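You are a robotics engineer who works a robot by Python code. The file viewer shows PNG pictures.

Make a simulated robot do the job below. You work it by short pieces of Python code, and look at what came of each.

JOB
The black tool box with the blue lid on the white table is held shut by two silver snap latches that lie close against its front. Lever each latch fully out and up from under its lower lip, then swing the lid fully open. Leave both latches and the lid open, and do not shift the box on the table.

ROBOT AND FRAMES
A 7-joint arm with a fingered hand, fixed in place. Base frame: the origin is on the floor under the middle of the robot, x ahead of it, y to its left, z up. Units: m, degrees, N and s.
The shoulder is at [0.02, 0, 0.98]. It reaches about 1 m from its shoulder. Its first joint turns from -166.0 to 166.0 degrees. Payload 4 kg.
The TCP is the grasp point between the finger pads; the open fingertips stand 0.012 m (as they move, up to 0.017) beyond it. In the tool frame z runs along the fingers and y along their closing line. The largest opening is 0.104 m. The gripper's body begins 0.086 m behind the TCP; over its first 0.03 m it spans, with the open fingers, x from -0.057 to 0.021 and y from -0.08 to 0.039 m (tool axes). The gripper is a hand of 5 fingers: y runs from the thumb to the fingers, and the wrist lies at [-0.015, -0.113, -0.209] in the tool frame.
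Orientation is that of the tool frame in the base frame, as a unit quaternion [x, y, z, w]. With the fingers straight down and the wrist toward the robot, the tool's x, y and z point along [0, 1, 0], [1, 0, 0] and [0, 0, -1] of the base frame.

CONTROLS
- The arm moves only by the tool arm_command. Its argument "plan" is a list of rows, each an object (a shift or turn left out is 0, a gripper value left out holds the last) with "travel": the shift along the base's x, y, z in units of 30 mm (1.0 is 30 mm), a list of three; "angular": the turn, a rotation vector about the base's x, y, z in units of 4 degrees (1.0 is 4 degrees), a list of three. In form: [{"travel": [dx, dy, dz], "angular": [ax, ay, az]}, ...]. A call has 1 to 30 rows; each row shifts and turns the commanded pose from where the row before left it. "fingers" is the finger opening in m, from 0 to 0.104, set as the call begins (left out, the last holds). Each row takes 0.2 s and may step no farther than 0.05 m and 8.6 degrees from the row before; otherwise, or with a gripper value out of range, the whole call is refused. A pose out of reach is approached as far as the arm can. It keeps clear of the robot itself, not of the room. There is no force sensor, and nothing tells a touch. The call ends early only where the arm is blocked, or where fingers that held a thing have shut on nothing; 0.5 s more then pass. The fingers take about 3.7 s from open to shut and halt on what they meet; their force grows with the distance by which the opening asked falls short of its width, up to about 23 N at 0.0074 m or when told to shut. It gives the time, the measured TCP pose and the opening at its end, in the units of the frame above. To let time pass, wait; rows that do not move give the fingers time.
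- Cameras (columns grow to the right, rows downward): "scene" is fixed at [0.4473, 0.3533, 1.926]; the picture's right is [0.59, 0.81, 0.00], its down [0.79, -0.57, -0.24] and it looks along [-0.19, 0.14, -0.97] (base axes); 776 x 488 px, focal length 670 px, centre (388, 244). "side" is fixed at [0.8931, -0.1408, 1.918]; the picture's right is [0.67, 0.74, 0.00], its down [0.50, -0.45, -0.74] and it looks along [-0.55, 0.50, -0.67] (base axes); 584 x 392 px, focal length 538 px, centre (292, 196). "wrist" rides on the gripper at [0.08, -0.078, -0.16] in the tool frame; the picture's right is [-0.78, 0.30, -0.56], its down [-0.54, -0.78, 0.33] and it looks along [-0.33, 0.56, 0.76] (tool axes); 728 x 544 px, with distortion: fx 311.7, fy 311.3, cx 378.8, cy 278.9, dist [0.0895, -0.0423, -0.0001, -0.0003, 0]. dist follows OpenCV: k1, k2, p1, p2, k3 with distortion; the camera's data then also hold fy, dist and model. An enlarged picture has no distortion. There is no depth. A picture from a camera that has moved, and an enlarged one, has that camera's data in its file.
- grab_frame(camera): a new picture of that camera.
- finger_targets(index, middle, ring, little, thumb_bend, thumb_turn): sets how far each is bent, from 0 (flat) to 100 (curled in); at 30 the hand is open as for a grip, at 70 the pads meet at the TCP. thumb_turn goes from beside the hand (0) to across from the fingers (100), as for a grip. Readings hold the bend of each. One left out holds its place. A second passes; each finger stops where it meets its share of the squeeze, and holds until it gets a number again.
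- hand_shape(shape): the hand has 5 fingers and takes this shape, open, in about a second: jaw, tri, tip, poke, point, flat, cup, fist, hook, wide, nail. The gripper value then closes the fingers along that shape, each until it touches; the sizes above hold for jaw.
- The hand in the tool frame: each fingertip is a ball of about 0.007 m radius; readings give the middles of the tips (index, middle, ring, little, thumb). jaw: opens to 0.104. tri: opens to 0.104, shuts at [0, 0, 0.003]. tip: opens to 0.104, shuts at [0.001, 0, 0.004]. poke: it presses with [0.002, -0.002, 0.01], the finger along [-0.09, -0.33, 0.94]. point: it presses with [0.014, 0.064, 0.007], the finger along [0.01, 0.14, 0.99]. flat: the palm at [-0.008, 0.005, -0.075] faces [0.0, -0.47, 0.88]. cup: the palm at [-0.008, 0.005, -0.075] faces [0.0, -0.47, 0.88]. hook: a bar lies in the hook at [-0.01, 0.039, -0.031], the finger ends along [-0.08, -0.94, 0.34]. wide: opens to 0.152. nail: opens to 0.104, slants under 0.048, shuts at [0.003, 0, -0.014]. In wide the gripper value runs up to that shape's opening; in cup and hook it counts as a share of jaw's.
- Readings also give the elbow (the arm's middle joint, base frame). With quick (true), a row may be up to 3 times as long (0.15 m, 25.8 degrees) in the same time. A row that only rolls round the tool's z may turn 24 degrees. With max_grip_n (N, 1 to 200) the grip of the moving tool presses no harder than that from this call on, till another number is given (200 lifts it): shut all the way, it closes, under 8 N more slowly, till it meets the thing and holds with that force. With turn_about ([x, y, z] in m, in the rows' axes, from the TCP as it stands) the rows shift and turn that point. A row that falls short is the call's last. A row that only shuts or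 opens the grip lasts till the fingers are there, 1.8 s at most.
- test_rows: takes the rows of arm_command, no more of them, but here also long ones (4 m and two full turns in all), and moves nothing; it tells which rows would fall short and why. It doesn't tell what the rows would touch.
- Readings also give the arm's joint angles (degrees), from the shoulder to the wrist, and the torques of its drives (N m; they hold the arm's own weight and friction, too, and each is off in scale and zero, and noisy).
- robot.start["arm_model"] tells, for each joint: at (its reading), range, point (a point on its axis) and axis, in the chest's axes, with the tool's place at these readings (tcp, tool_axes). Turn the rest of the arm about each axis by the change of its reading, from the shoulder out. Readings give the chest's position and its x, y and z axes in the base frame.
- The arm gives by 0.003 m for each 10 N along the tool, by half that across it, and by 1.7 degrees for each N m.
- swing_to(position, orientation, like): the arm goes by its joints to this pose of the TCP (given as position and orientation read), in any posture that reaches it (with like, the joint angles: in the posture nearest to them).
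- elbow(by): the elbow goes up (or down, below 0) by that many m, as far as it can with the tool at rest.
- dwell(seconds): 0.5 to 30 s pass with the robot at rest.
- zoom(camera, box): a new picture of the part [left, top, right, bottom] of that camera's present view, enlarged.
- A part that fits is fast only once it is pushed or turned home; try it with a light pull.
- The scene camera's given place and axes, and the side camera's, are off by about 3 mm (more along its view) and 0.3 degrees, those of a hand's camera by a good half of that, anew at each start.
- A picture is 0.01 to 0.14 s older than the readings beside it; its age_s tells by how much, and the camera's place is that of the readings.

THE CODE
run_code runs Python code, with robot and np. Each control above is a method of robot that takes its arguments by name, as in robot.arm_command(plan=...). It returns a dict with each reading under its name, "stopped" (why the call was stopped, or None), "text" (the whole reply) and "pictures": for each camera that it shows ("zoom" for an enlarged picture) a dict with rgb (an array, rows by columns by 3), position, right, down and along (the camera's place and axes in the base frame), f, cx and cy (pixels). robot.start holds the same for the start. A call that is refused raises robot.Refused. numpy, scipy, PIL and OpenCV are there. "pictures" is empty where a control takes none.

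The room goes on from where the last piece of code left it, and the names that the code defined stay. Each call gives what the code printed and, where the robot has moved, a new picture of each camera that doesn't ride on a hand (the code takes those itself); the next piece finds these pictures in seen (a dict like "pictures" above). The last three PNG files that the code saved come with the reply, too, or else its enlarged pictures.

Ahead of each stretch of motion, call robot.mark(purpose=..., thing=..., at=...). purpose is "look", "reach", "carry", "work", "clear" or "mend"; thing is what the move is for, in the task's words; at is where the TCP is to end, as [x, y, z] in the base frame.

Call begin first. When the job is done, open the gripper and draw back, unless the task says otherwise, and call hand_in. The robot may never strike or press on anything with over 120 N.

Request:
begin()

```text
The code runs in /workdir/runs/start0.
t: 0.0
position: [0.2669, 0.3405, 1.231]
orientation: [0.707, 0.707, 0.0, 0.001]
grip_width: 0.1036
shape: jaw
bend: [30.0, 30.0, 30.0, 30.0, 30.0, 97.0]
fingertips: [[0.0058, 0.0586, 0.0035], [-0.0111, 0.06, 0.0045], [-0.0279, 0.0596, 0.0002], [-0.0436, 0.0574, -0.0194], [-0.0005, -0.0592, 0.0022]]
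joint angles: [39.7, -33.6, 63.6, 80.7, 13.0, 80.3, 30.7]
joint torques: [-0.03, 8.5, -4.21, -7.82, -0.46, -0.81, -0.04]
elbow: [-0.1435, 0.1339, 1.2957]
chest position: [-0.0002, 0.0007, 0.9798]
chest axes: [[1.0, 0.0, 0.0], [0.0, 1.0, 0.0], [0.0, 0.0, 1.0]]
at 0 s; pictures: scene, side
```

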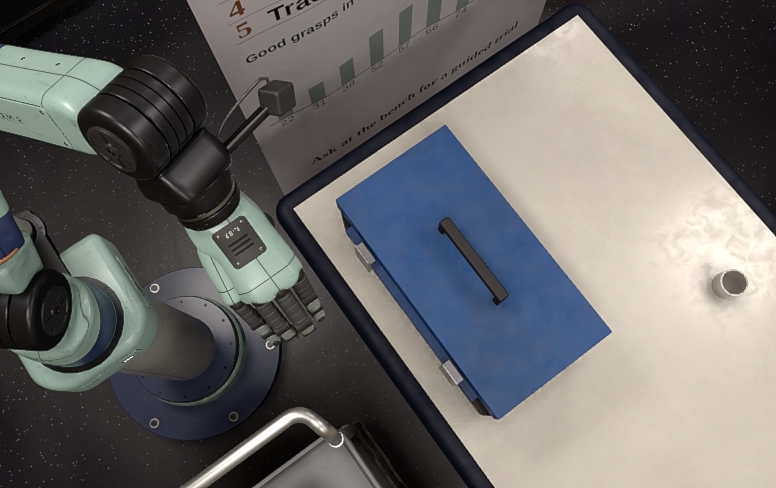

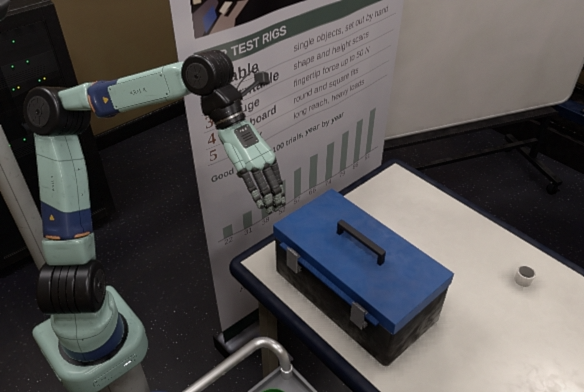

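```python
print(robot.start.keys())
print(robot.start['arm_model'])
for k,v in robot.start['pictures'].items():
    print(k,{a:(b if a!='rgb' else b.shape) for a,b in v.items()})
from PIL import Image
z1=robot.zoom(camera='scene',box=[320,190,440,290])
z2=robot.zoom(camera='scene',box=[410,330,530,430])
z3=robot.zoom(camera='side',box=[250,170,480,380])
for i,z in enumerate([z1,z2,z3]):
    p=z['pictures']['zoom']; print({a:(b if a!='rgb' else b.shape) for a,b in p.items()})
    Image.fromarray(p['rgb']).save(f'z{i}.png')
```

```text
dict_keys(['stopped', 'text', 't', 'position', 'orientation', 'grip_width', 'shape', 'bend', 'fingertips', 'joint angles', 'joint torques', 'elbow', 'chest position', 'chest axes', 'pictures', 'arm_model'])
{'at': [39.71, -33.62, 63.59, 80.74, 13.0, 80.34, 30.67], 'range': [[-164.0, 164.0], [-84.0, 118.0], [-147.0, 147.0], [2.0, 152.0], [-164.0, 164.0], [-115.0, 115.0], [-172.0, 172.0]], 'point': [[0.02, 0.0, -0.19], [0.02, 0.0, 0.0], [-0.0286, 0.0403, 0.0949], [-0.1418, 0.1344, 0.3165], [-0.0473, 0.1956, 0.3623], [0.1536, 0.3257, 0.4597], [0.1958, 0.3257, 0.4038]], 'axis': [[0.0, 0.0, -1.0], [0.6389, 0.7693, 0.0], [-0.4259, 0.3537, 0.8328], [-0.2896, 0.8187, -0.4959], [0.7775, 0.5034, 0.377], [-0.4078, 0.8599, -0.3072], [0.6025, 0.0006, -0.7981]], 'slides': [False, False, False, False, False, False, False], 'tcp': [0.2673, 0.3408, 0.2506], 'tool_axes': [[-0.0008, 1.0, 0.0002], [1.0, 0.0008, 0.0009], [0.0009, 0.0002, -1.0]]}
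scene {'position': array([0.4473, 0.3533, 1.926 ]), 'right': array([0.5877, 0.8091, 0.    ]), 'down': array([ 0.7853, -0.5705, -0.2404]), 'along': array([-0.1945,  0.1413, -0.9707]), 'f': 670.4, 'cx': 388.0, 'cy': 244.0, 'age_s': 0.025, 'rgb': (488, 776, 3)}
wrist {'position': array([0.1898, 0.4208, 1.3903]), 'right': array([ 0.2975, -0.7758,  0.5564]), 'down': array([-0.7766, -0.5356, -0.3316]), 'along': array([ 0.5553, -0.3334, -0.7619]), 'f': 311.7, 'cx': 378.8, 'cy': 278.9, 'fy': 311.3, 'dist': array([ 0.0895, -0.0423, -0.0001, -0.0003,  0.    ]), 'model': 'radial', 'age_s': 0.02, 'rgb': (544, 728, 3)}
side {'position': array([ 0.8931, -0.1408,  1.918 ]), 'right': array([0.6704, 0.742 , 0.    ]), 'down': array([ 0.4969, -0.449 , -0.7426]), 'along': array([-0.551 ,  0.4979, -0.6697]), 'f': 538.5, 'cx': 292.0, 'cy': 196.0, 'age_s': 0.04, 'rgb': (392, 584, 3)}
{'position': array([0.4473, 0.3533, 1.926 ]), 'right': array([0.5877, 0.8091, 0.    ]), 'down': array([ 0.7853, -0.5705, -0.2404]), 'along': array([-0.1945,  0.1413, -0.9707]), 'f': 3271.5, 'cx': 427.0, 'cy': 263.5, 'age_s': 0.025, 'rgb': (488, 776, 3)}
{'position': array([0.4473, 0.3533, 1.926 ]), 'right': array([0.5877, 0.8091, 0.    ]), 'down': array([ 0.7853, -0.5705, -0.2404]), 'along': array([-0.1945,  0.1413, -0.9707]), 'f': 3271.5, 'cx': -12.2, 'cy': -419.7, 'age_s': 0.025, 'rgb': (488, 776, 3)}
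{'position': array([ 0.8931, -0.1408,  1.918 ]), 'right': array([0.6704, 0.742 , 0.    ]), 'down': array([ 0.4969, -0.449 , -0.7426]), 'along': array([-0.551 ,  0.4979, -0.6697]), 'f': 1005.2, 'cx': 155.7, 'cy': 48.5, 'age_s': 0.04, 'rgb': (392, 584, 3)}
at 0 s; pictures: z0.png, z1.png, z2.png
```

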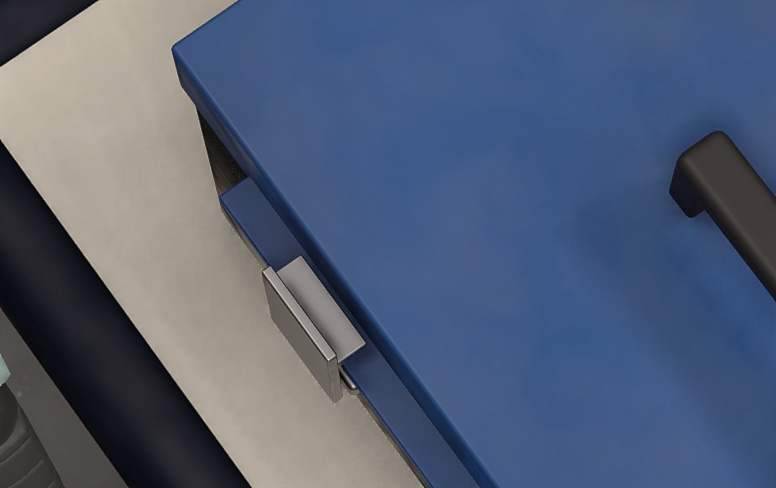

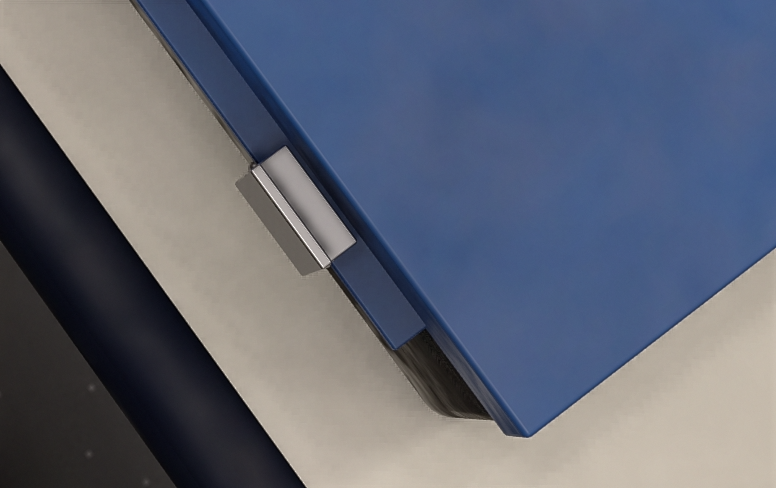

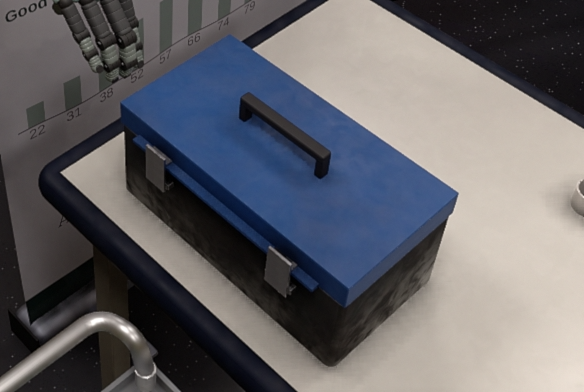

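```python
z4=robot.zoom(camera='side',box=[262,235,332,282])
z5=robot.zoom(camera='side',box=[325,292,395,339])
w=robot.grab_frame(camera='wrist')
for i,z in enumerate([z4,z5]):
    p=z['pictures']['zoom']; print({a:(b if a!='rgb' else b.shape) for a,b in p.items()})
    Image.fromarray(p['rgb']).resize((1168,784),Image.LANCZOS).save(f'z{i}.png')
Image.fromarray(w['pictures']['wrist']['rgb']).save('w.png')
```

```text
{'position': array([ 0.8931, -0.1408,  1.918 ]), 'right': array([0.6704, 0.742 , 0.    ]), 'down': array([ 0.4969, -0.449 , -0.7426]), 'along': array([-0.551 ,  0.4979, -0.6697]), 'f': 4491.4, 'cx': 250.3, 'cy': -325.3, 'age_s': 0.04, 'rgb': (392, 584, 3)}
{'position': array([ 0.8931, -0.1408,  1.918 ]), 'right': array([0.6704, 0.742 , 0.    ]), 'down': array([ 0.4969, -0.449 , -0.7426]), 'along': array([-0.551 ,  0.4979, -0.6697]), 'f': 4491.4, 'cx': -275.1, 'cy': -800.7, 'age_s': 0.04, 'rgb': (392, 584, 3)}
at 0 s; pictures: z0.png, z1.png, w.png
```

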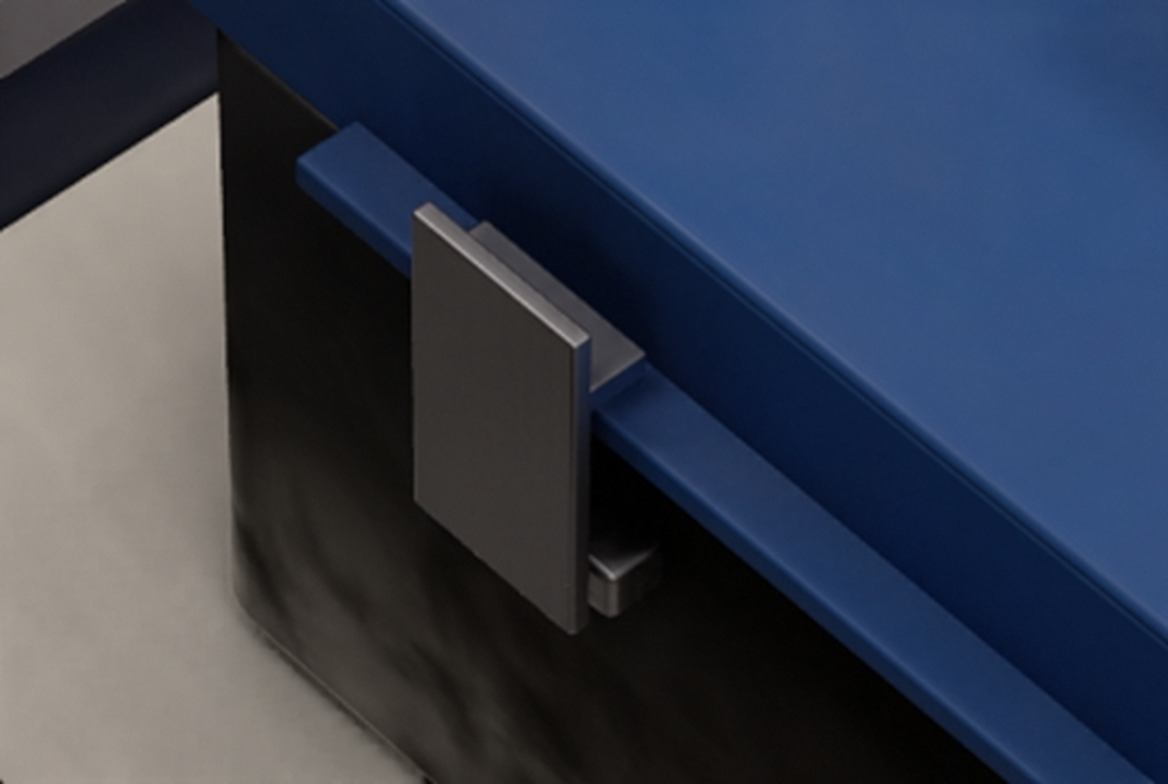

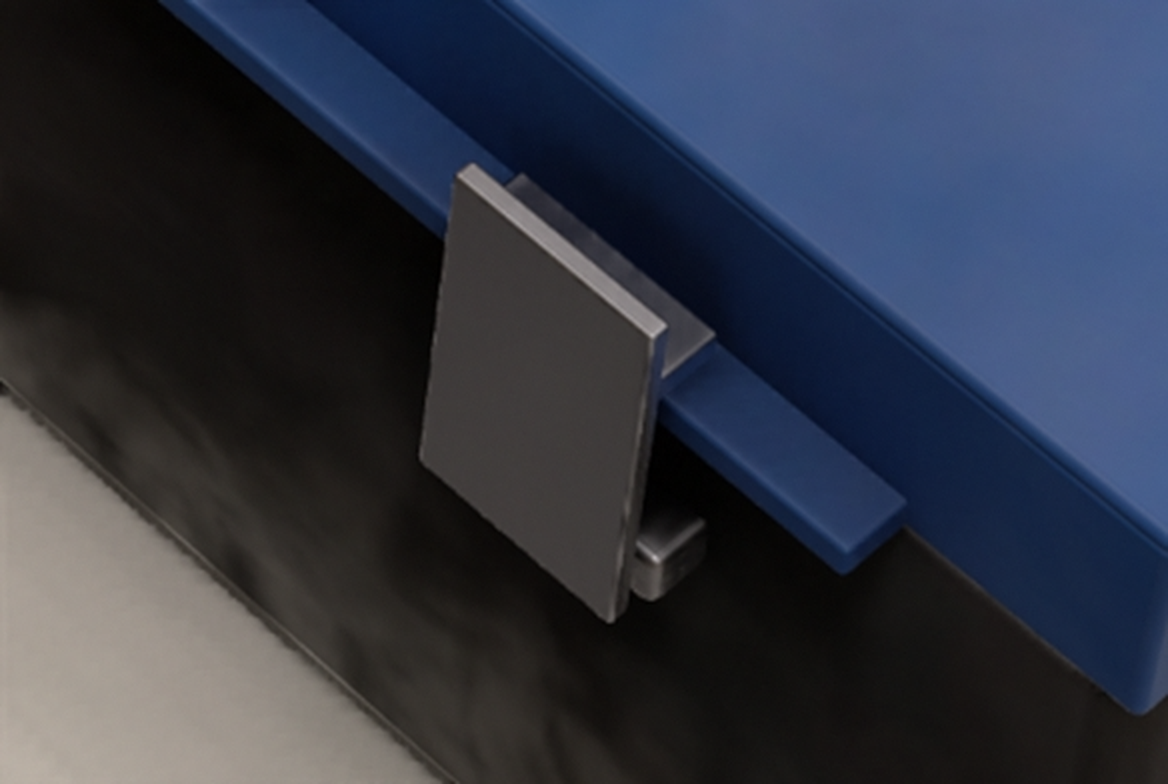

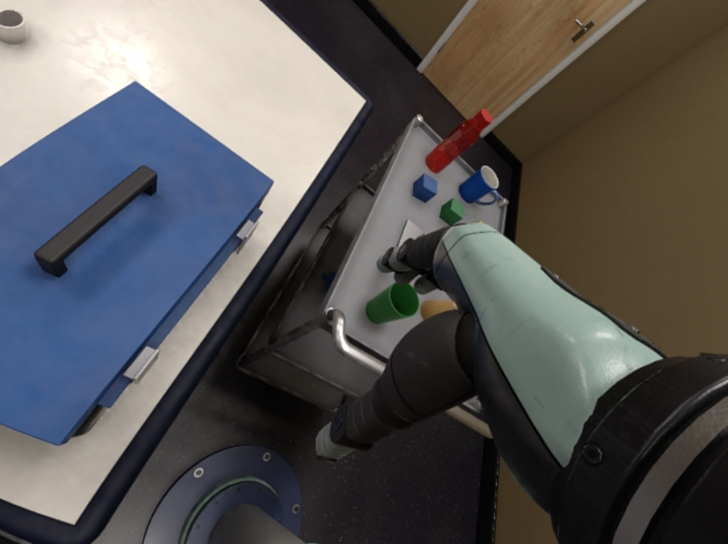

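```python
import cv2
from scipy.spatial.transform import Rotation as R
def ray(p,u,v):
    if 'dist' in p and p.get('dist') is not None and np.any(np.array(p['dist'])!=0):
        K=np.array([[p['f'],0,p['cx']],[0,p.get('fy',p['f']),p['cy']],[0,0,1]])
        x,y=cv2.undistortPoints(np.array([[[u,v]]],float),K,np.array(p['dist']))[0,0]
    else:
        x=(u-p['cx'])/p['f']; y=(v-p['cy'])/p.get('fy',p['f'])
    d=np.array(p['along'])+x*np.array(p['right'])+y*np.array(p['down'])
    return np.array(p['position']),d/np.linalg.norm(d)
def tri(*obs):
    A=np.zeros((3,3));b=np.zeros(3);rs=[ray(*o) for o in obs]
    for o,d in rs:
        M=np.eye(3)-np.outer(d,d);A+=M;b+=M@o
    X=np.linalg.solve(A,b)
    return X,[round(float(np.linalg.norm(np.cross(X-o,d))),4) for o,d in rs]
def proj(p,X):
    d=np.array(X)-p['position'];x=d@p['right']/(d@p['along']);y=d@p['down']/(d@p['along'])
    if 'dist' in p and p.get('dist') is not None:
        k1,k2,p1,p2,k3=p['dist'];r2=x*x+y*y;s=1+k1*r2+k2*r2*r2
        x,y=x*s+2*p1*x*y+p2*(r2+2*x*x),y*s+p1*(r2+2*y*y)+2*p2*x*y
    return np.array([p['cx']+p['f']*x,p['cy']+p.get('fy',p['f'])*y])
np.set_printoptions(precision=4,suppress=True)
S=robot.start['pictures']['scene'];D=robot.start['pictures']['side'];W0=w['pictures']['wrist']
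Z1,Z2,Z3,Z4,Z5=[z['pictures']['zoom'] for z in (z1,z2,z3,z4,z5)]
pts={
'lidFL':[(Z1,173,47),(Z3,121,103),(W0,60,444)],
'lidFR':[(Z2,529,436),(Z3,347,288),(W0,273,181)],
'lidBR':[(S,612,331),(Z3,459,193),(W0,135,82)],
'lidBL':[(S,446,125),(Z3,232,35)],
'L1 top outer left':[(Z1,263,270),(Z4,414/2,211/2)],
'L1 top outer right':[(Z1,329,362),(Z4,577/2,346/2)],
'L1 bot outer right':[(Z1,335,402),(Z4,573/2,634/2)],
'L1 bot outer left':[(Z1,270,316),(Z4,415/2,499/2)],
'L1 mount inner left':[(Z1,302,256),(Z4,485/2,222/2)],
'L1 mount inner right':[(Z1,366,343),(Z4,644/2,353/2)],
'ledge left outer':[(Z1,219,198),(Z4,298/2,160/2)],
'ledge left inner':[(Z1,248,177),(Z4,357/2,122/2)],
'L2 top outer left':[(Z2,251,169),(Z5,457/2,174/2)],
'L2 top outer right':[(Z2,324,267),(Z5,652/2,337/2)],
'L2 bot outer right':[(Z2,305,276),(Z5,610/2,622/2)],
'L2 bot outer left':[(Z2,236,182),(Z5,420/2,460/2)],
'L2 mount inner left':[(Z2,286,146),(Z5,523/2,174/2)],
'L2 mount inner right':[(Z2,356,241),(Z5,715/2,334/2)],
'ledge right outer':[(Z2,396,349),(Z5,848/2,553/2)],
'ledge right inner':[(Z2,425,327),(Z5,907/2,500/2)],
}
P={}
for k,o in pts.items():
    X,e=tri(*o);P[k]=X;print(k,X,e)
zw=robot.zoom(camera='wrist',box=[90,320,200,410]);Image.fromarray(zw['pictures']['zoom']['rgb']).save('a.png')
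zw2=robot.zoom(camera='wrist',box=[210,190,290,260]);Image.fromarray(zw2['pictures']['zoom']['rgb']).save('b.png')
```

```text
lidFL [0.1507 0.4683 0.9543] [0.0033, 0.0011, 0.0025]
lidFR [0.5476 0.4682 0.9546] [0.0036, 0.0036, 0.001]
lidBR [0.5486 0.6781 0.9524] [0.0031, 0.0013, 0.0022]
lidBL [0.1492 0.6821 0.9493] [0.0003, 0.0003]
L1 top outer left [0.2192 0.4535 0.9363] [0.0019, 0.0019]
L1 top outer right [0.2553 0.453  0.9371] [0.0019, 0.0019]
L1 bot outer right [0.2547 0.4534 0.8716] [0.002, 0.002]
L1 bot outer left [0.2188 0.4532 0.8716] [0.0016, 0.0016]
L1 mount inner left [0.2199 0.4672 0.9244] [0.0021, 0.0021]
L1 mount inner right [0.2546 0.4672 0.9243] [0.002, 0.002]
ledge left outer [0.1879 0.4577 0.9192] [0.0018, 0.0018]
ledge left inner [0.1878 0.4693 0.9193] [0.0016, 0.0016]
L2 top outer left [0.44   0.4533 0.9353] [0.002, 0.002]
L2 top outer right [0.4754 0.4533 0.9352] [0.0023, 0.0023]
L2 bot outer right [0.4759 0.4532 0.8706] [0.0025, 0.0025]
L2 bot outer left [0.4399 0.4535 0.8698] [0.0023, 0.0023]
L2 mount inner left [0.4406 0.4671 0.9235] [0.0021, 0.0021]
L2 mount inner right [0.4755 0.4671 0.9231] [0.0021, 0.0021]
ledge right outer [0.5079 0.4581 0.9167] [0.0022, 0.0022]
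ledge right inner [0.508  0.4691 0.9182] [0.002, 0.002]
at 0 s; pictures: a.png, b.png
```

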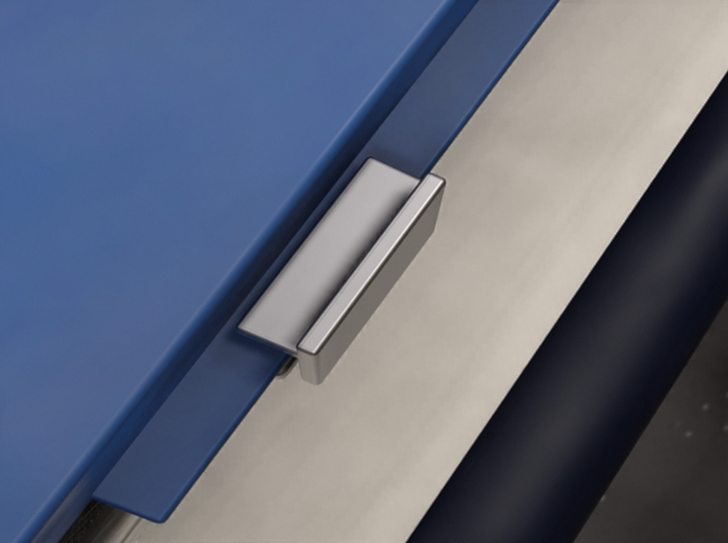

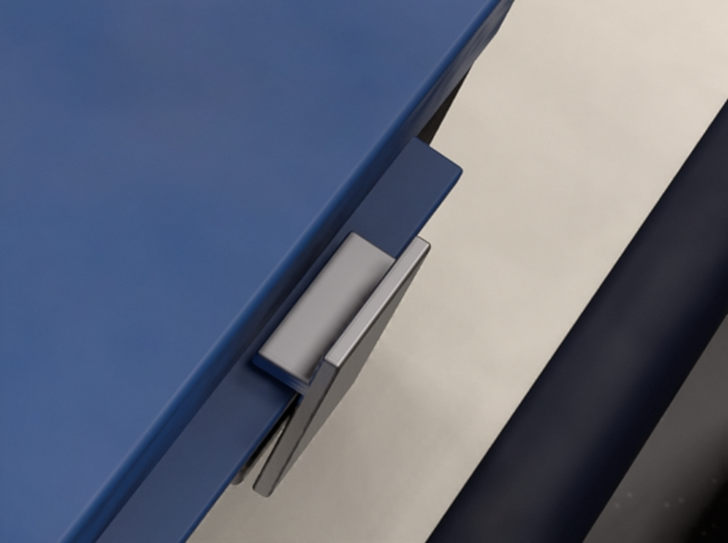

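```python
def gam(im,g=0.5): return (255*(im/255.)**g).astype(np.uint8)
za=robot.zoom(camera='side',box=[345,312,381,336])['pictures']['zoom']
zb=robot.zoom(camera='scene',box=[355,250,395,275])['pictures']['zoom']
zc=robot.zoom(camera='wrist',box=[226,230,262,257])['pictures']['zoom']
Image.fromarray(gam(za['rgb'])).resize((1168,784),Image.LANCZOS).save('a.png')
Image.fromarray(gam(zb['rgb'],0.7)).save('b.png')
Image.fromarray(gam(zc['rgb'],0.7)).save('c.png')
print('keeper',tri((Z1,354,388),(Z4,611/2,574/2)))
print('table corner',tri((S,294,208),(Z3,60,172),(W0,76,523)))
print('table corner2',tri((S,578,15),(D,394,164)))
print('box bottom FR',tri((Z2,440,415),(Z3,333,366)))
print('handle',tri((S,446,216),(Z3,250,93)),tri((S,509,295),(Z3,331,151)))
print('cup',tri((S,733,283),(D,526,272)))
print('cart rail',tri((S,300,412),(D,268,342),(W0,341,345)), tri((S,338,438),(D,286,369),(W0,335,316)))
```

```text
keeper (array([0.2562, 0.46  , 0.8814]), [0.0022, 0.0022])
table corner (array([0.0657, 0.4183, 0.7793]), [0.0051, 0.0026, 0.0033])
table corner2 (array([0.057 , 1.0914, 0.7619]), [0.0035, 0.0035])
box bottom FR (array([0.5447, 0.4734, 0.7767]), [0.0005, 0.0005])
handle (array([0.2756, 0.5834, 0.9882]), [0.0008, 0.0008]) (array([0.4188, 0.5819, 0.9935]), [0.0019, 0.0019])
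cup (array([0.6213, 0.9498, 0.8037]), [0.0015, 0.0015])
cart rail (array([0.3772, 0.246 , 0.9246]), [0.0036, 0.0083, 0.0085]) (array([0.4355, 0.259 , 0.8763]), [0.0094, 0.0034, 0.0064])
at 0 s; pictures: a.png, b.png, c.png
```

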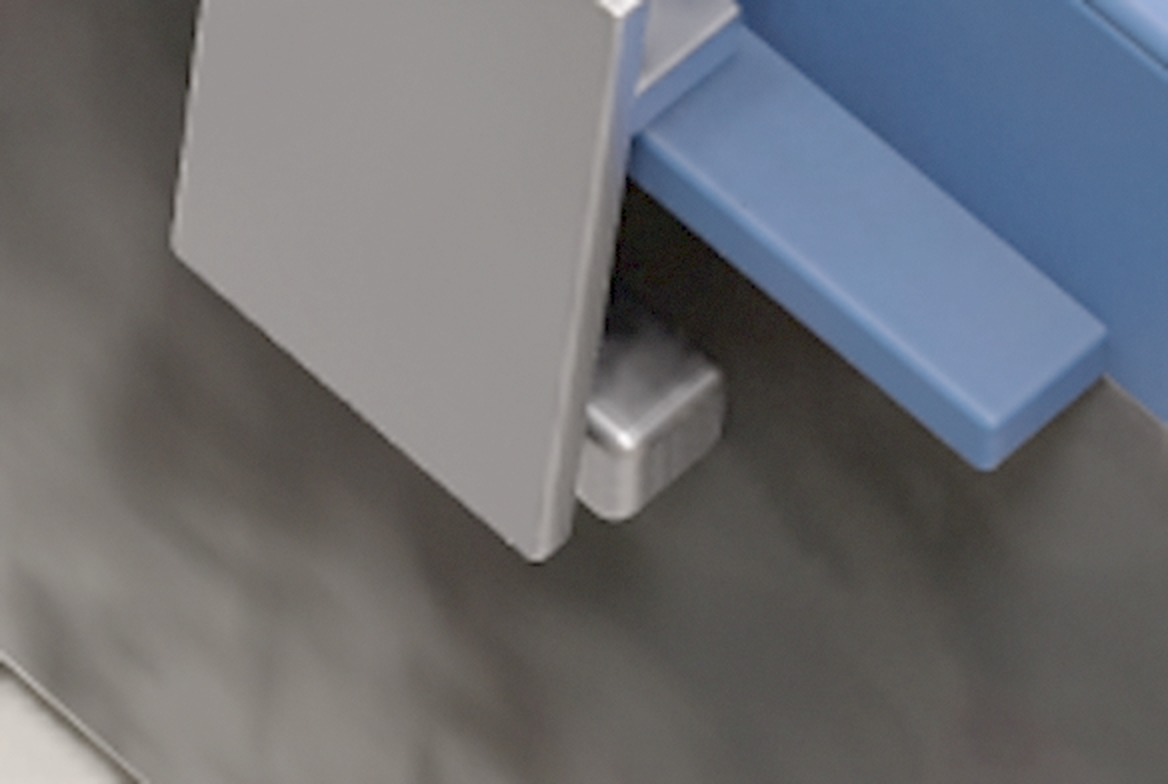

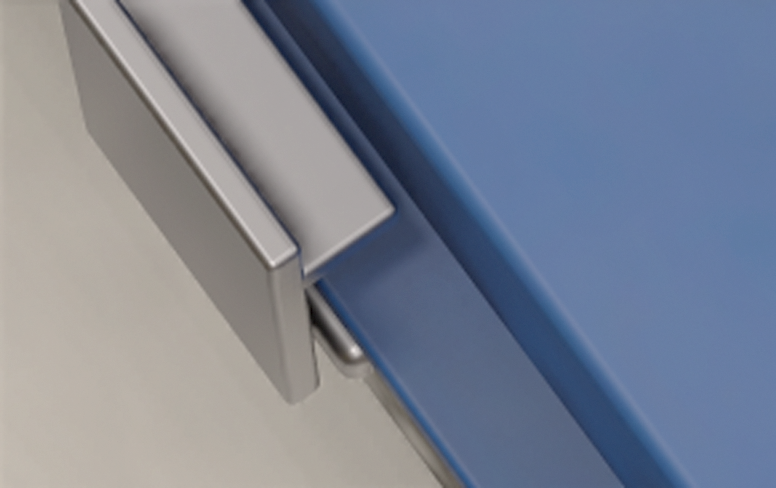

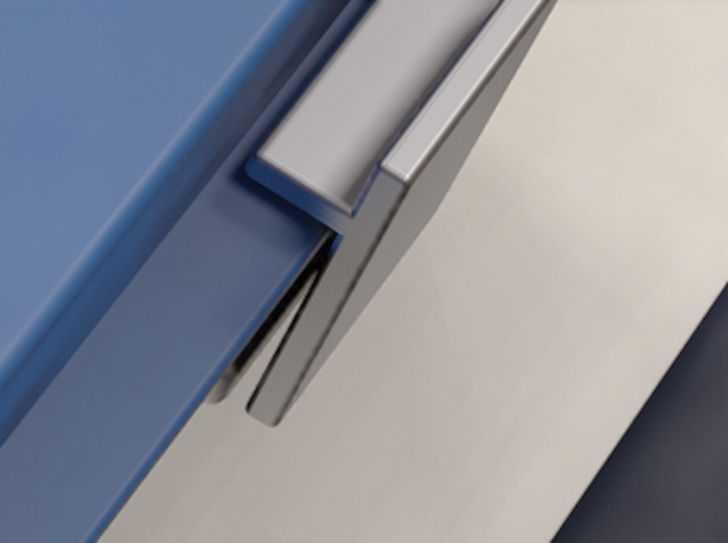

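```python
def atz(p,u,v,z):
    o,d=ray(p,u,v);return o+d*(z-o[2])/d[2]
def aty(p,u,v,y):
    o,d=ray(p,u,v);return o+d*(y-o[1])/d[1]
def atx(p,u,v,x):
    o,d=ray(p,u,v);return o+d*(x-o[0])/d[0]
def vert(o1,o2):
    a,d=ray(*o1);b,e=ray(*o2)
    t=np.linalg.solve(np.array([d[:2],-e[:2]]).T,(b-a)[:2]);return a+d*t[0],b+e*t[1]
print('poster near edge',vert((S,210,47),(D,183,100)),vert((S,270,170),(D,210,270)))
print('poster far edge',vert((S,545,10),(D,398,60)))
print('table rim',atz(S,276,208,0.775),atz(S,470,487,0.775))
AM=robot.start['arm_model']
def fk(q):
    T=np.eye(4);out=[]
    for i in range(7):
        p=np.array(AM['point'][i]);ax=np.array(AM['axis'][i]);ax=ax/np.linalg.norm(ax)
        out.append(((T@np.r_[p,1])[:3]+[0,0,0.98],T[:3,:3]@ax))
        Ri=R.from_rotvec(ax*np.radians(q[i]-AM['at'][i])).as_matrix()
        Ti=np.eye(4);Ti[:3,:3]=Ri;Ti[:3,3]=p-Ri@p;T=T@Ti
    return (T@np.r_[AM['tcp'],1])[:3]+[0,0,0.98],T[:3,:3]@np.array(AM['tool_axes']).T,out
def Ra(a,yaw=0):
    a=np.radians(a);c,s=np.cos(a),np.sin(a)
    return R.from_euler('z',yaw,degrees=True)*R.from_matrix(np.array([[1,0,0],[0,-c,-s],[0,s,-c]]).T)
def rows_from(poses,p0,r0):
    rows=[]
    for p,r in poses:
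        rows.append({'travel':((np.array(p)-p0)/0.03).tolist(),'angular':(np.degrees((r*r0.inv()).as_rotvec())/4).tolist()})
        p0,r0=np.array(p),r
    return rows
def slerp(r0,r1,s): return R.from_rotvec((r1*r0.inv()).as_rotvec()*s)*r0
def ease(n):
    v=np.minimum(np.minimum(np.arange(1,n+1),np.arange(n,0,-1)),3).astype(float);return np.cumsum(v)/v.sum()
p0=np.array(robot.start['position']);r0=R.from_quat(robot.start['orientation'])
p1=np.array([0.24,0.41,0.865]);r1=Ra(60)
print(np.degrees((r1*r0.inv()).magnitude()))
poses=[(p0+(p1-p0)*np.array([s,s*s,s]),slerp(r0,r1,s)) for s in ease(16)]
rows=rows_from(poses,p0,r0)
t=robot.test_rows(plan=rows);print(t['text'])
t=robot.test_rows(plan=rows+[{'travel':[0.22/0.03,0.05/0.03,0]}]);print(t['text'])
zz=robot.zoom(camera='scene',box=[190,220,350,360])['pictures']['zoom'];Image.fromarray(gam(zz['rgb'],0.7)).save('a.png')
zz=robot.zoom(camera='side',box=[220,150,310,220])['pictures']['zoom'];Image.fromarray(gam(zz['rgb'],0.7)).save('b.png')
zz=robot.zoom(camera='wrist',box=[300,200,520,480])['pictures']['zoom'];Image.fromarray(gam(zz['rgb'],0.7)).save('c.png')
```

```text
poster near edge (array([-0.1892,  0.4564,  0.9405]), array([-0.1892,  0.4564,  1.1679])) (array([-0.1849,  0.455 ,  0.3742]), array([-0.1849,  0.455 ,  0.4955]))
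poster far edge (array([-0.1517,  1.3124,  0.321 ]), array([-0.1517,  1.3124,  0.9929]))
table rim [0.0449 0.3975 0.775 ] [0.6236 0.3897 0.775 ]
104.55002378966101
every row is in reach
fingertips at the last pose, as now bent (base frame): [[0.247, 0.384, 0.813], [0.23, 0.384, 0.812], [0.213, 0.381, 0.814], [0.198, 0.365, 0.825], [0.241, 0.441, 0.915]]
every row is in reach
fingertips at the last pose, as now bent (base frame): [[0.467, 0.434, 0.813], [0.45, 0.434, 0.812], [0.433, 0.431, 0.814], [0.418, 0.415, 0.825], [0.461, 0.491, 0.915]]
at 0 s; pictures: scene, side, a.png, b.png, c.png
```

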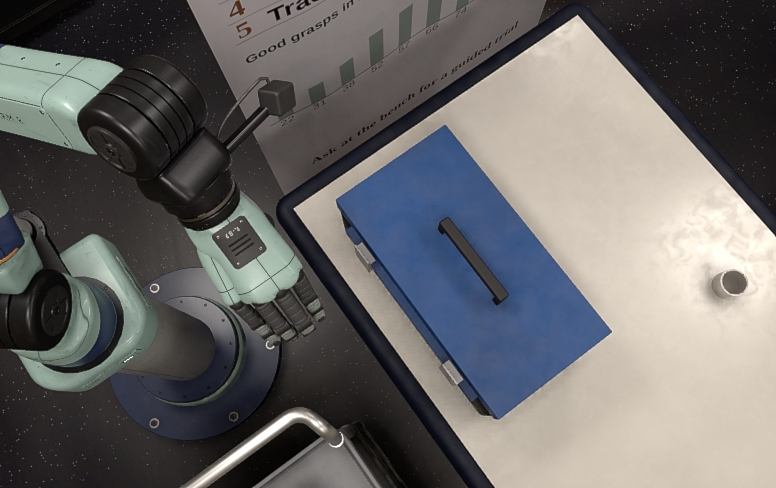

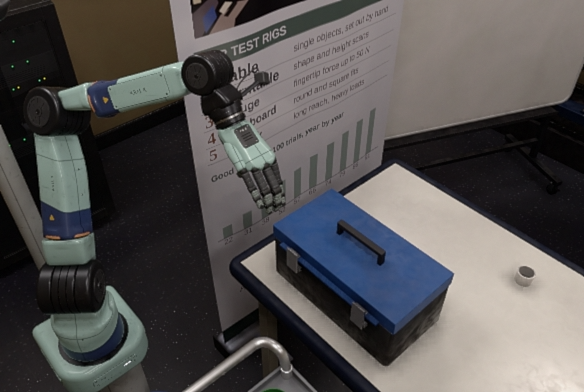

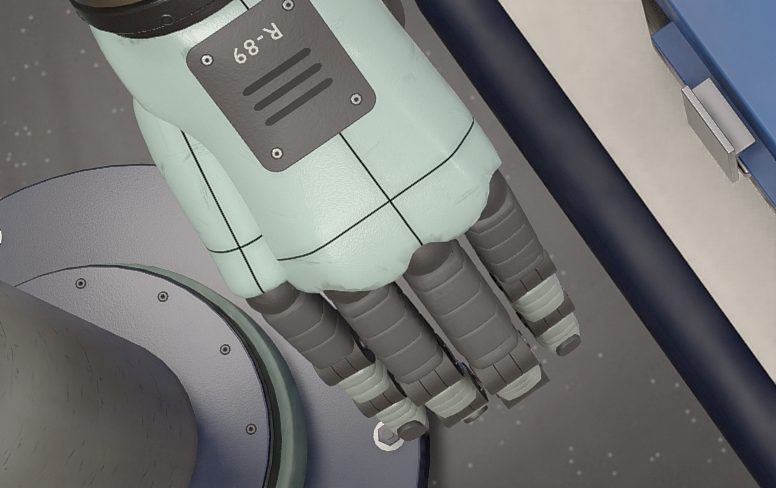

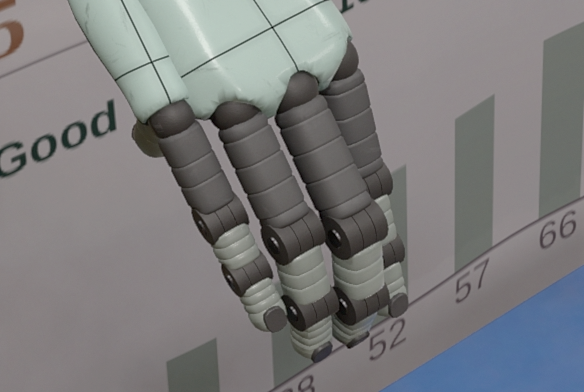

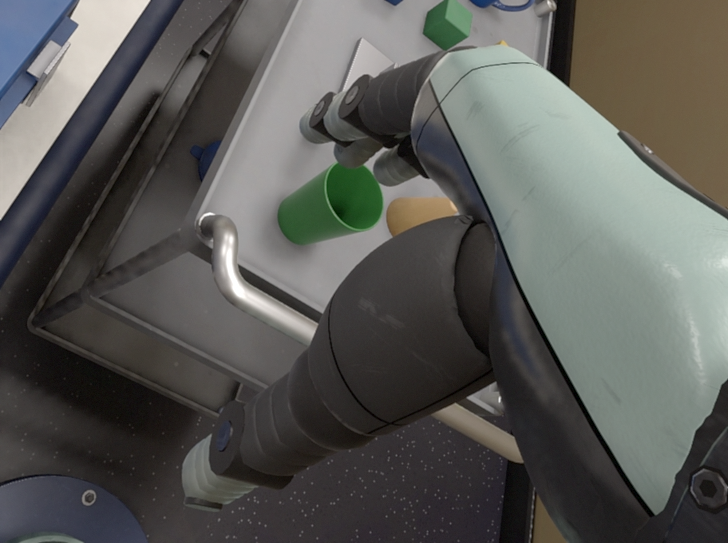

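```python
robot.mark(purpose='reach',thing='left silver snap latch',at=[0.24,0.43,0.865])
r=robot.hand_shape(shape='hook');print(r['text'])
zz=robot.zoom(camera='side',box=[210,140,310,220])['pictures']['zoom'];Image.fromarray(gam(zz['rgb'],0.7)).save('b.png')
zh=robot.zoom(camera='wrist',box=[280,180,520,400])['pictures']['zoom'];Image.fromarray(gam(zh['rgb'],0.7)).save('c.png')
Image.fromarray(robot.grab_frame(camera='wrist')['pictures']['wrist']['rgb']).save('w.png')
```

```text
t: 1.6
position: [0.2669, 0.3405, 1.231]
orientation: [0.707, 0.707, 0.0, 0.001]
grip_width: 0.0399
shape: hook
bend: [58.0, 51.0, 54.0, 62.0, 75.0, 14.0]
fingertips: [[0.0081, 0.0339, -0.0166], [-0.0107, 0.0377, -0.0108], [-0.0295, 0.0335, -0.0127], [-0.0469, 0.0251, -0.0278], [0.0492, 0.0488, -0.0414]]
joint angles: [39.7, -33.6, 63.6, 80.7, 13.0, 80.3, 30.7]
joint torques: [-0.13, 8.39, -4.29, -7.99, -0.44, -0.8, -0.02]
elbow: [-0.1435, 0.1339, 1.2957]
chest position: [-0.0002, 0.0007, 0.9798]
chest axes: [[1.0, 0.0, 0.0], [0.0, 1.0, 0.0], [0.0, 0.0, 1.0]]
at 2 s; pictures: scene, side, b.png, c.png, w.png
```

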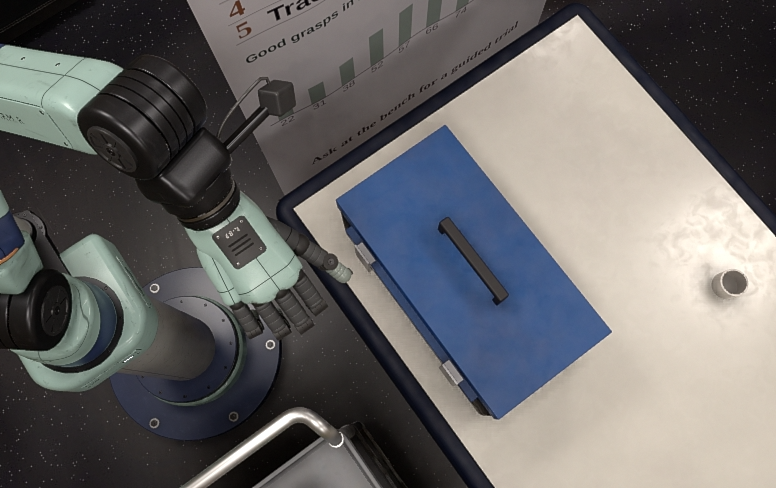

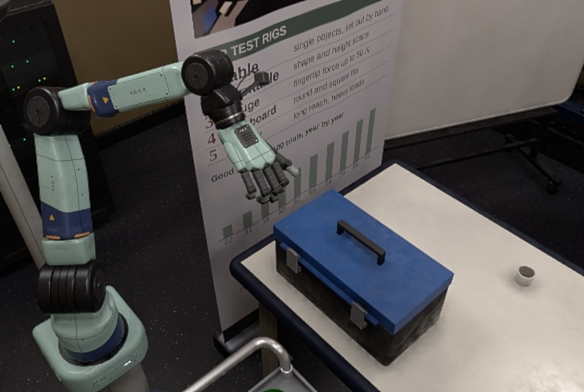

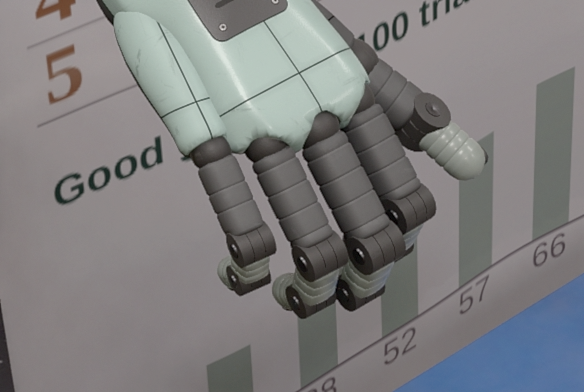

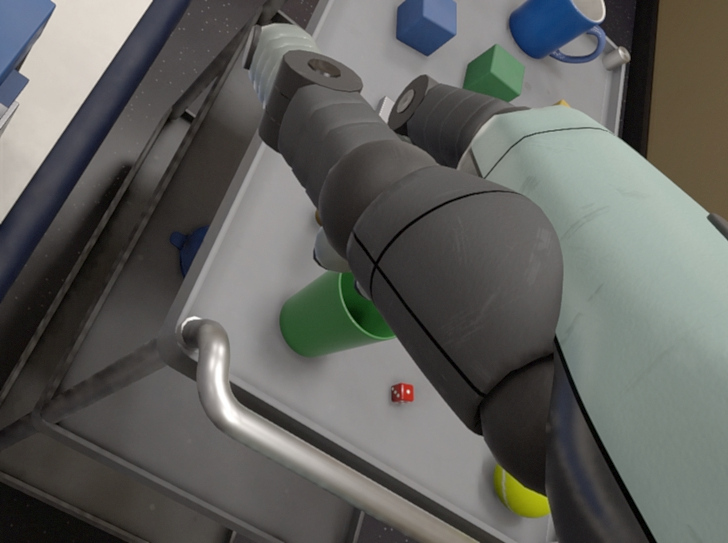

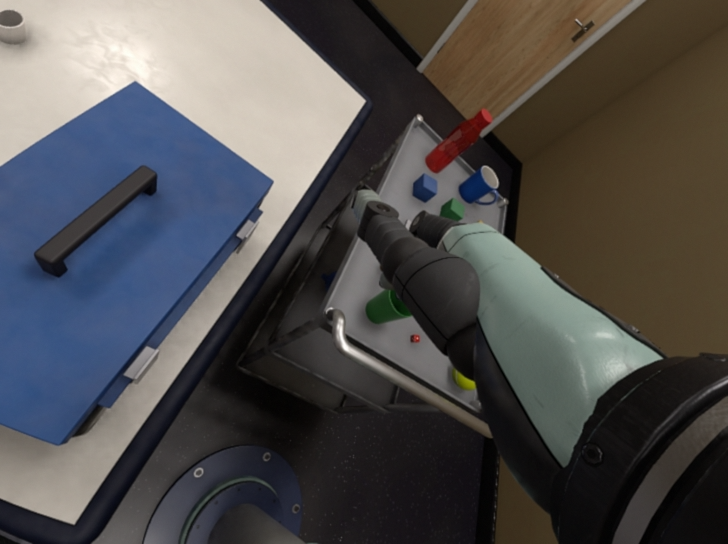

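```python
p1=np.array([0.257,0.448,0.878]);r1=Ra(60)
poses=[(p0+(p1-p0)*np.array([s,s*s,1-(1-s)**1.3]),slerp(r0,r1,s)) for s in ease(16)]
rows=rows_from(poses,p0,r0)
print(max(np.linalg.norm(x['angular'])*4 for x in rows),max(np.linalg.norm(x['travel'])*0.03 for x in rows))
robot.mark(purpose='reach',thing='left silver snap latch',at=p1.tolist())
r=robot.arm_command(plan=rows);print(r['text'])
cp,cr=p1.copy(),r1
def tips(r):
    return np.array(r['position'])+R.from_quat(r['orientation']).apply(np.array(r['fingertips']))
print(tips(r))
W1=robot.grab_frame(camera='wrist')['pictures']['wrist'];Image.fromarray(W1['rgb']).save('w.png')
def zoom_at(cam,pic,X,half):
    u,v=proj(pic,X);h,wd=pic['rgb'].shape[:2]
    hv=half*h/wd
    return robot.zoom(camera=cam,box=[int(max(0,u-half)),int(max(0,v-hv)),int(min(wd,u+half)),int(min(h,v+hv))])['pictures']['zoom']
ZW1=zoom_at('wrist',W1,[0.24,0.455,0.9],90);Image.fromarray(gam(ZW1['rgb'],0.7)).save('a.png')
print(proj(W1,[0.458,0.455,0.9]))
```

```text
7.467858842118662 0.03173168239748734
t: 5.2
position: [0.2579, 0.4488, 0.8769]
orientation: [0.865, 0.0, 0.002, -0.501]
grip_width: 0.0399
shape: hook
bend: [60.0, 52.0, 58.0, 67.0, 76.0, 14.0]
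fingertips: [[0.008, 0.0329, -0.0167], [-0.0105, 0.0369, -0.0095], [-0.0281, 0.0308, -0.0162], [-0.0469, 0.0208, -0.0297], [0.0491, 0.0481, -0.0412]]
joint angles: [65.8, -45.7, 102.1, 115.6, 77.0, 61.0, 90.9]
joint torques: [-0.23, 13.79, -5.57, -5.07, 0.38, -0.08, 0.0]
elbow: [-0.0868, 0.2465, 1.2439]
joints allow a turn about the tool's z of: [130.0, -90.0]
chest position: [-0.0002, 0.0007, 0.9798]
chest axes: [[1.0, 0.0, 0.0], [0.0, 1.0, 0.0], [0.0, 0.0, 1.0]]
[[0.2659 0.4179 0.8567]
 [0.2474 0.4222 0.8496]
 [0.2298 0.4195 0.8581]
 [0.2109 0.4128 0.8735]
 [0.307  0.389  0.8558]]
[-69.4341 126.8474]
at 5 s; pictures: scene, side, w.png, a.png
```

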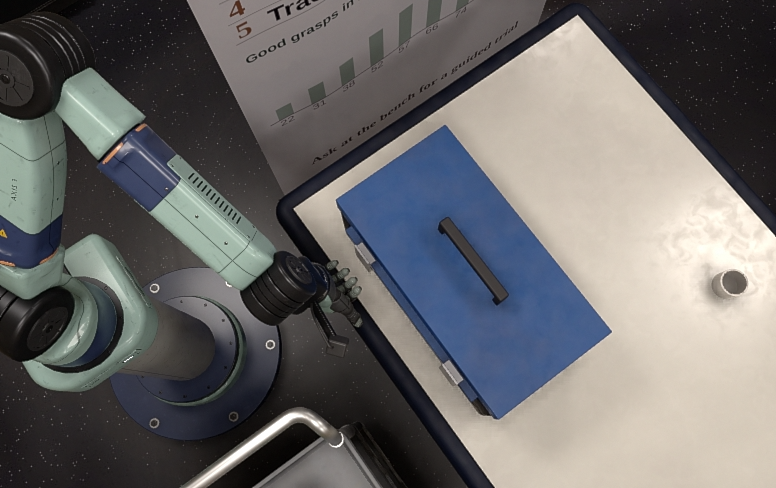

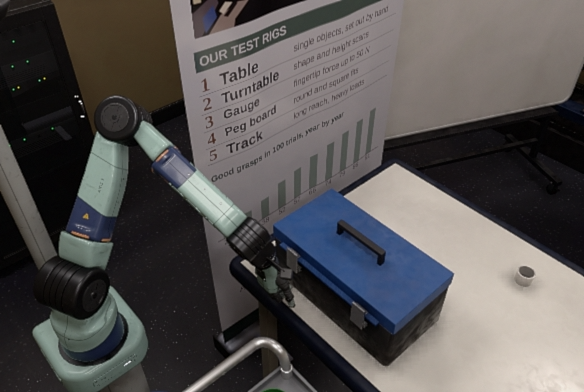

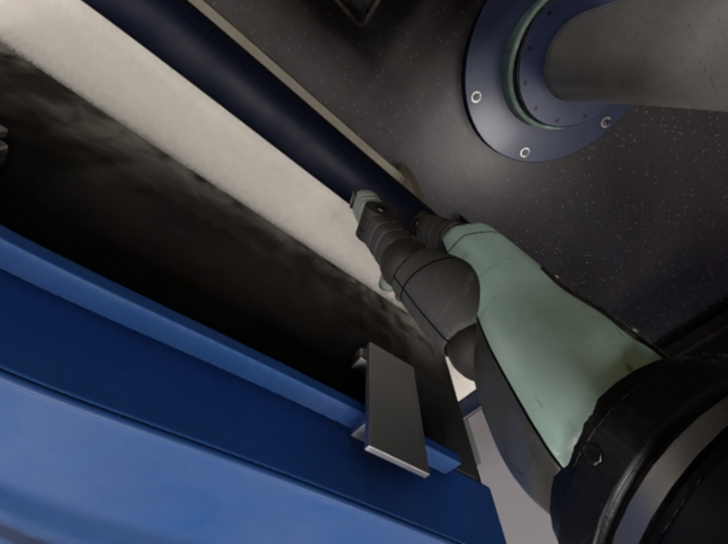

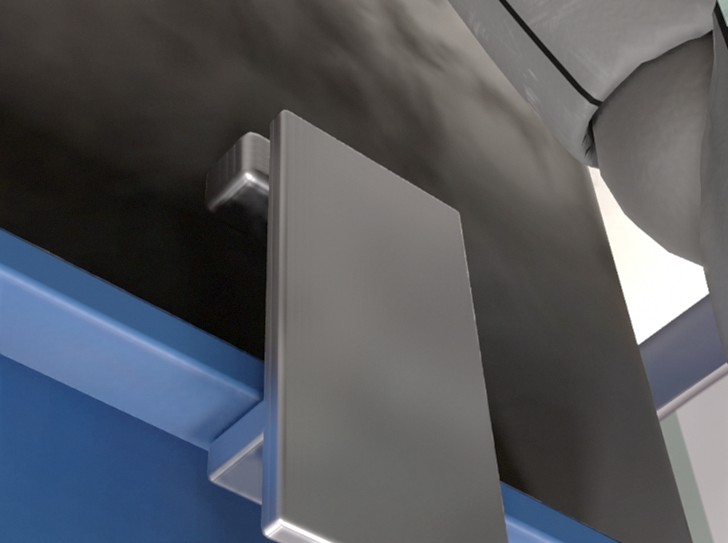

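```python
ZW2=zoom_at('wrist',W1,[0.24,0.455,0.905],115);Image.fromarray(gam(ZW2['rgb'],0.7)).resize((1456,1088),Image.LANCZOS).save('a.png')
zs=robot.zoom(camera='scene',box=[300,235,430,325])['pictures']['zoom'];Image.fromarray(gam(zs['rgb'],0.7)).resize((1552,976),Image.LANCZOS).save('b.png')
zd=robot.zoom(camera='side',box=[240,240,340,310])['pictures']['zoom'];Image.fromarray(gam(zd['rgb'],0.6)).resize((1168,784),Image.LANCZOS).save('c.png')
for k in P:
    if k.startswith('L1'): print(k,proj(ZW1,P[k]),2*proj(ZW2,P[k]))
for t in tips(r): print(2*proj(zs,t),2*proj(zd,t))
```

```text
L1 top outer left [516.8433 577.6168] [969.021  980.9921]
L1 top outer right [288.0526 472.3901] [609.5802 815.6762]
L1 bot outer right [290.5518  89.4931] [613.5065 214.1272]
L1 bot outer left [460.9792 190.1951] [881.2558 372.3346]
L1 mount inner left [430.0798 534.2379] [832.7115 912.8419]
L1 mount inner right [223.0159 435.3721] [507.4045 757.5191]
[660.5887 619.7732] [579.7628 526.7725]
[615.2257 513.1485] [539.0663 487.9255]
[529.1841 419.3328] [477.485  424.1601]
[412.065  323.7845] [398.5353 347.0954]
[661.7929 957.3034] [607.2406 713.3704]
at 5 s; pictures: a.png, b.png, c.png
```

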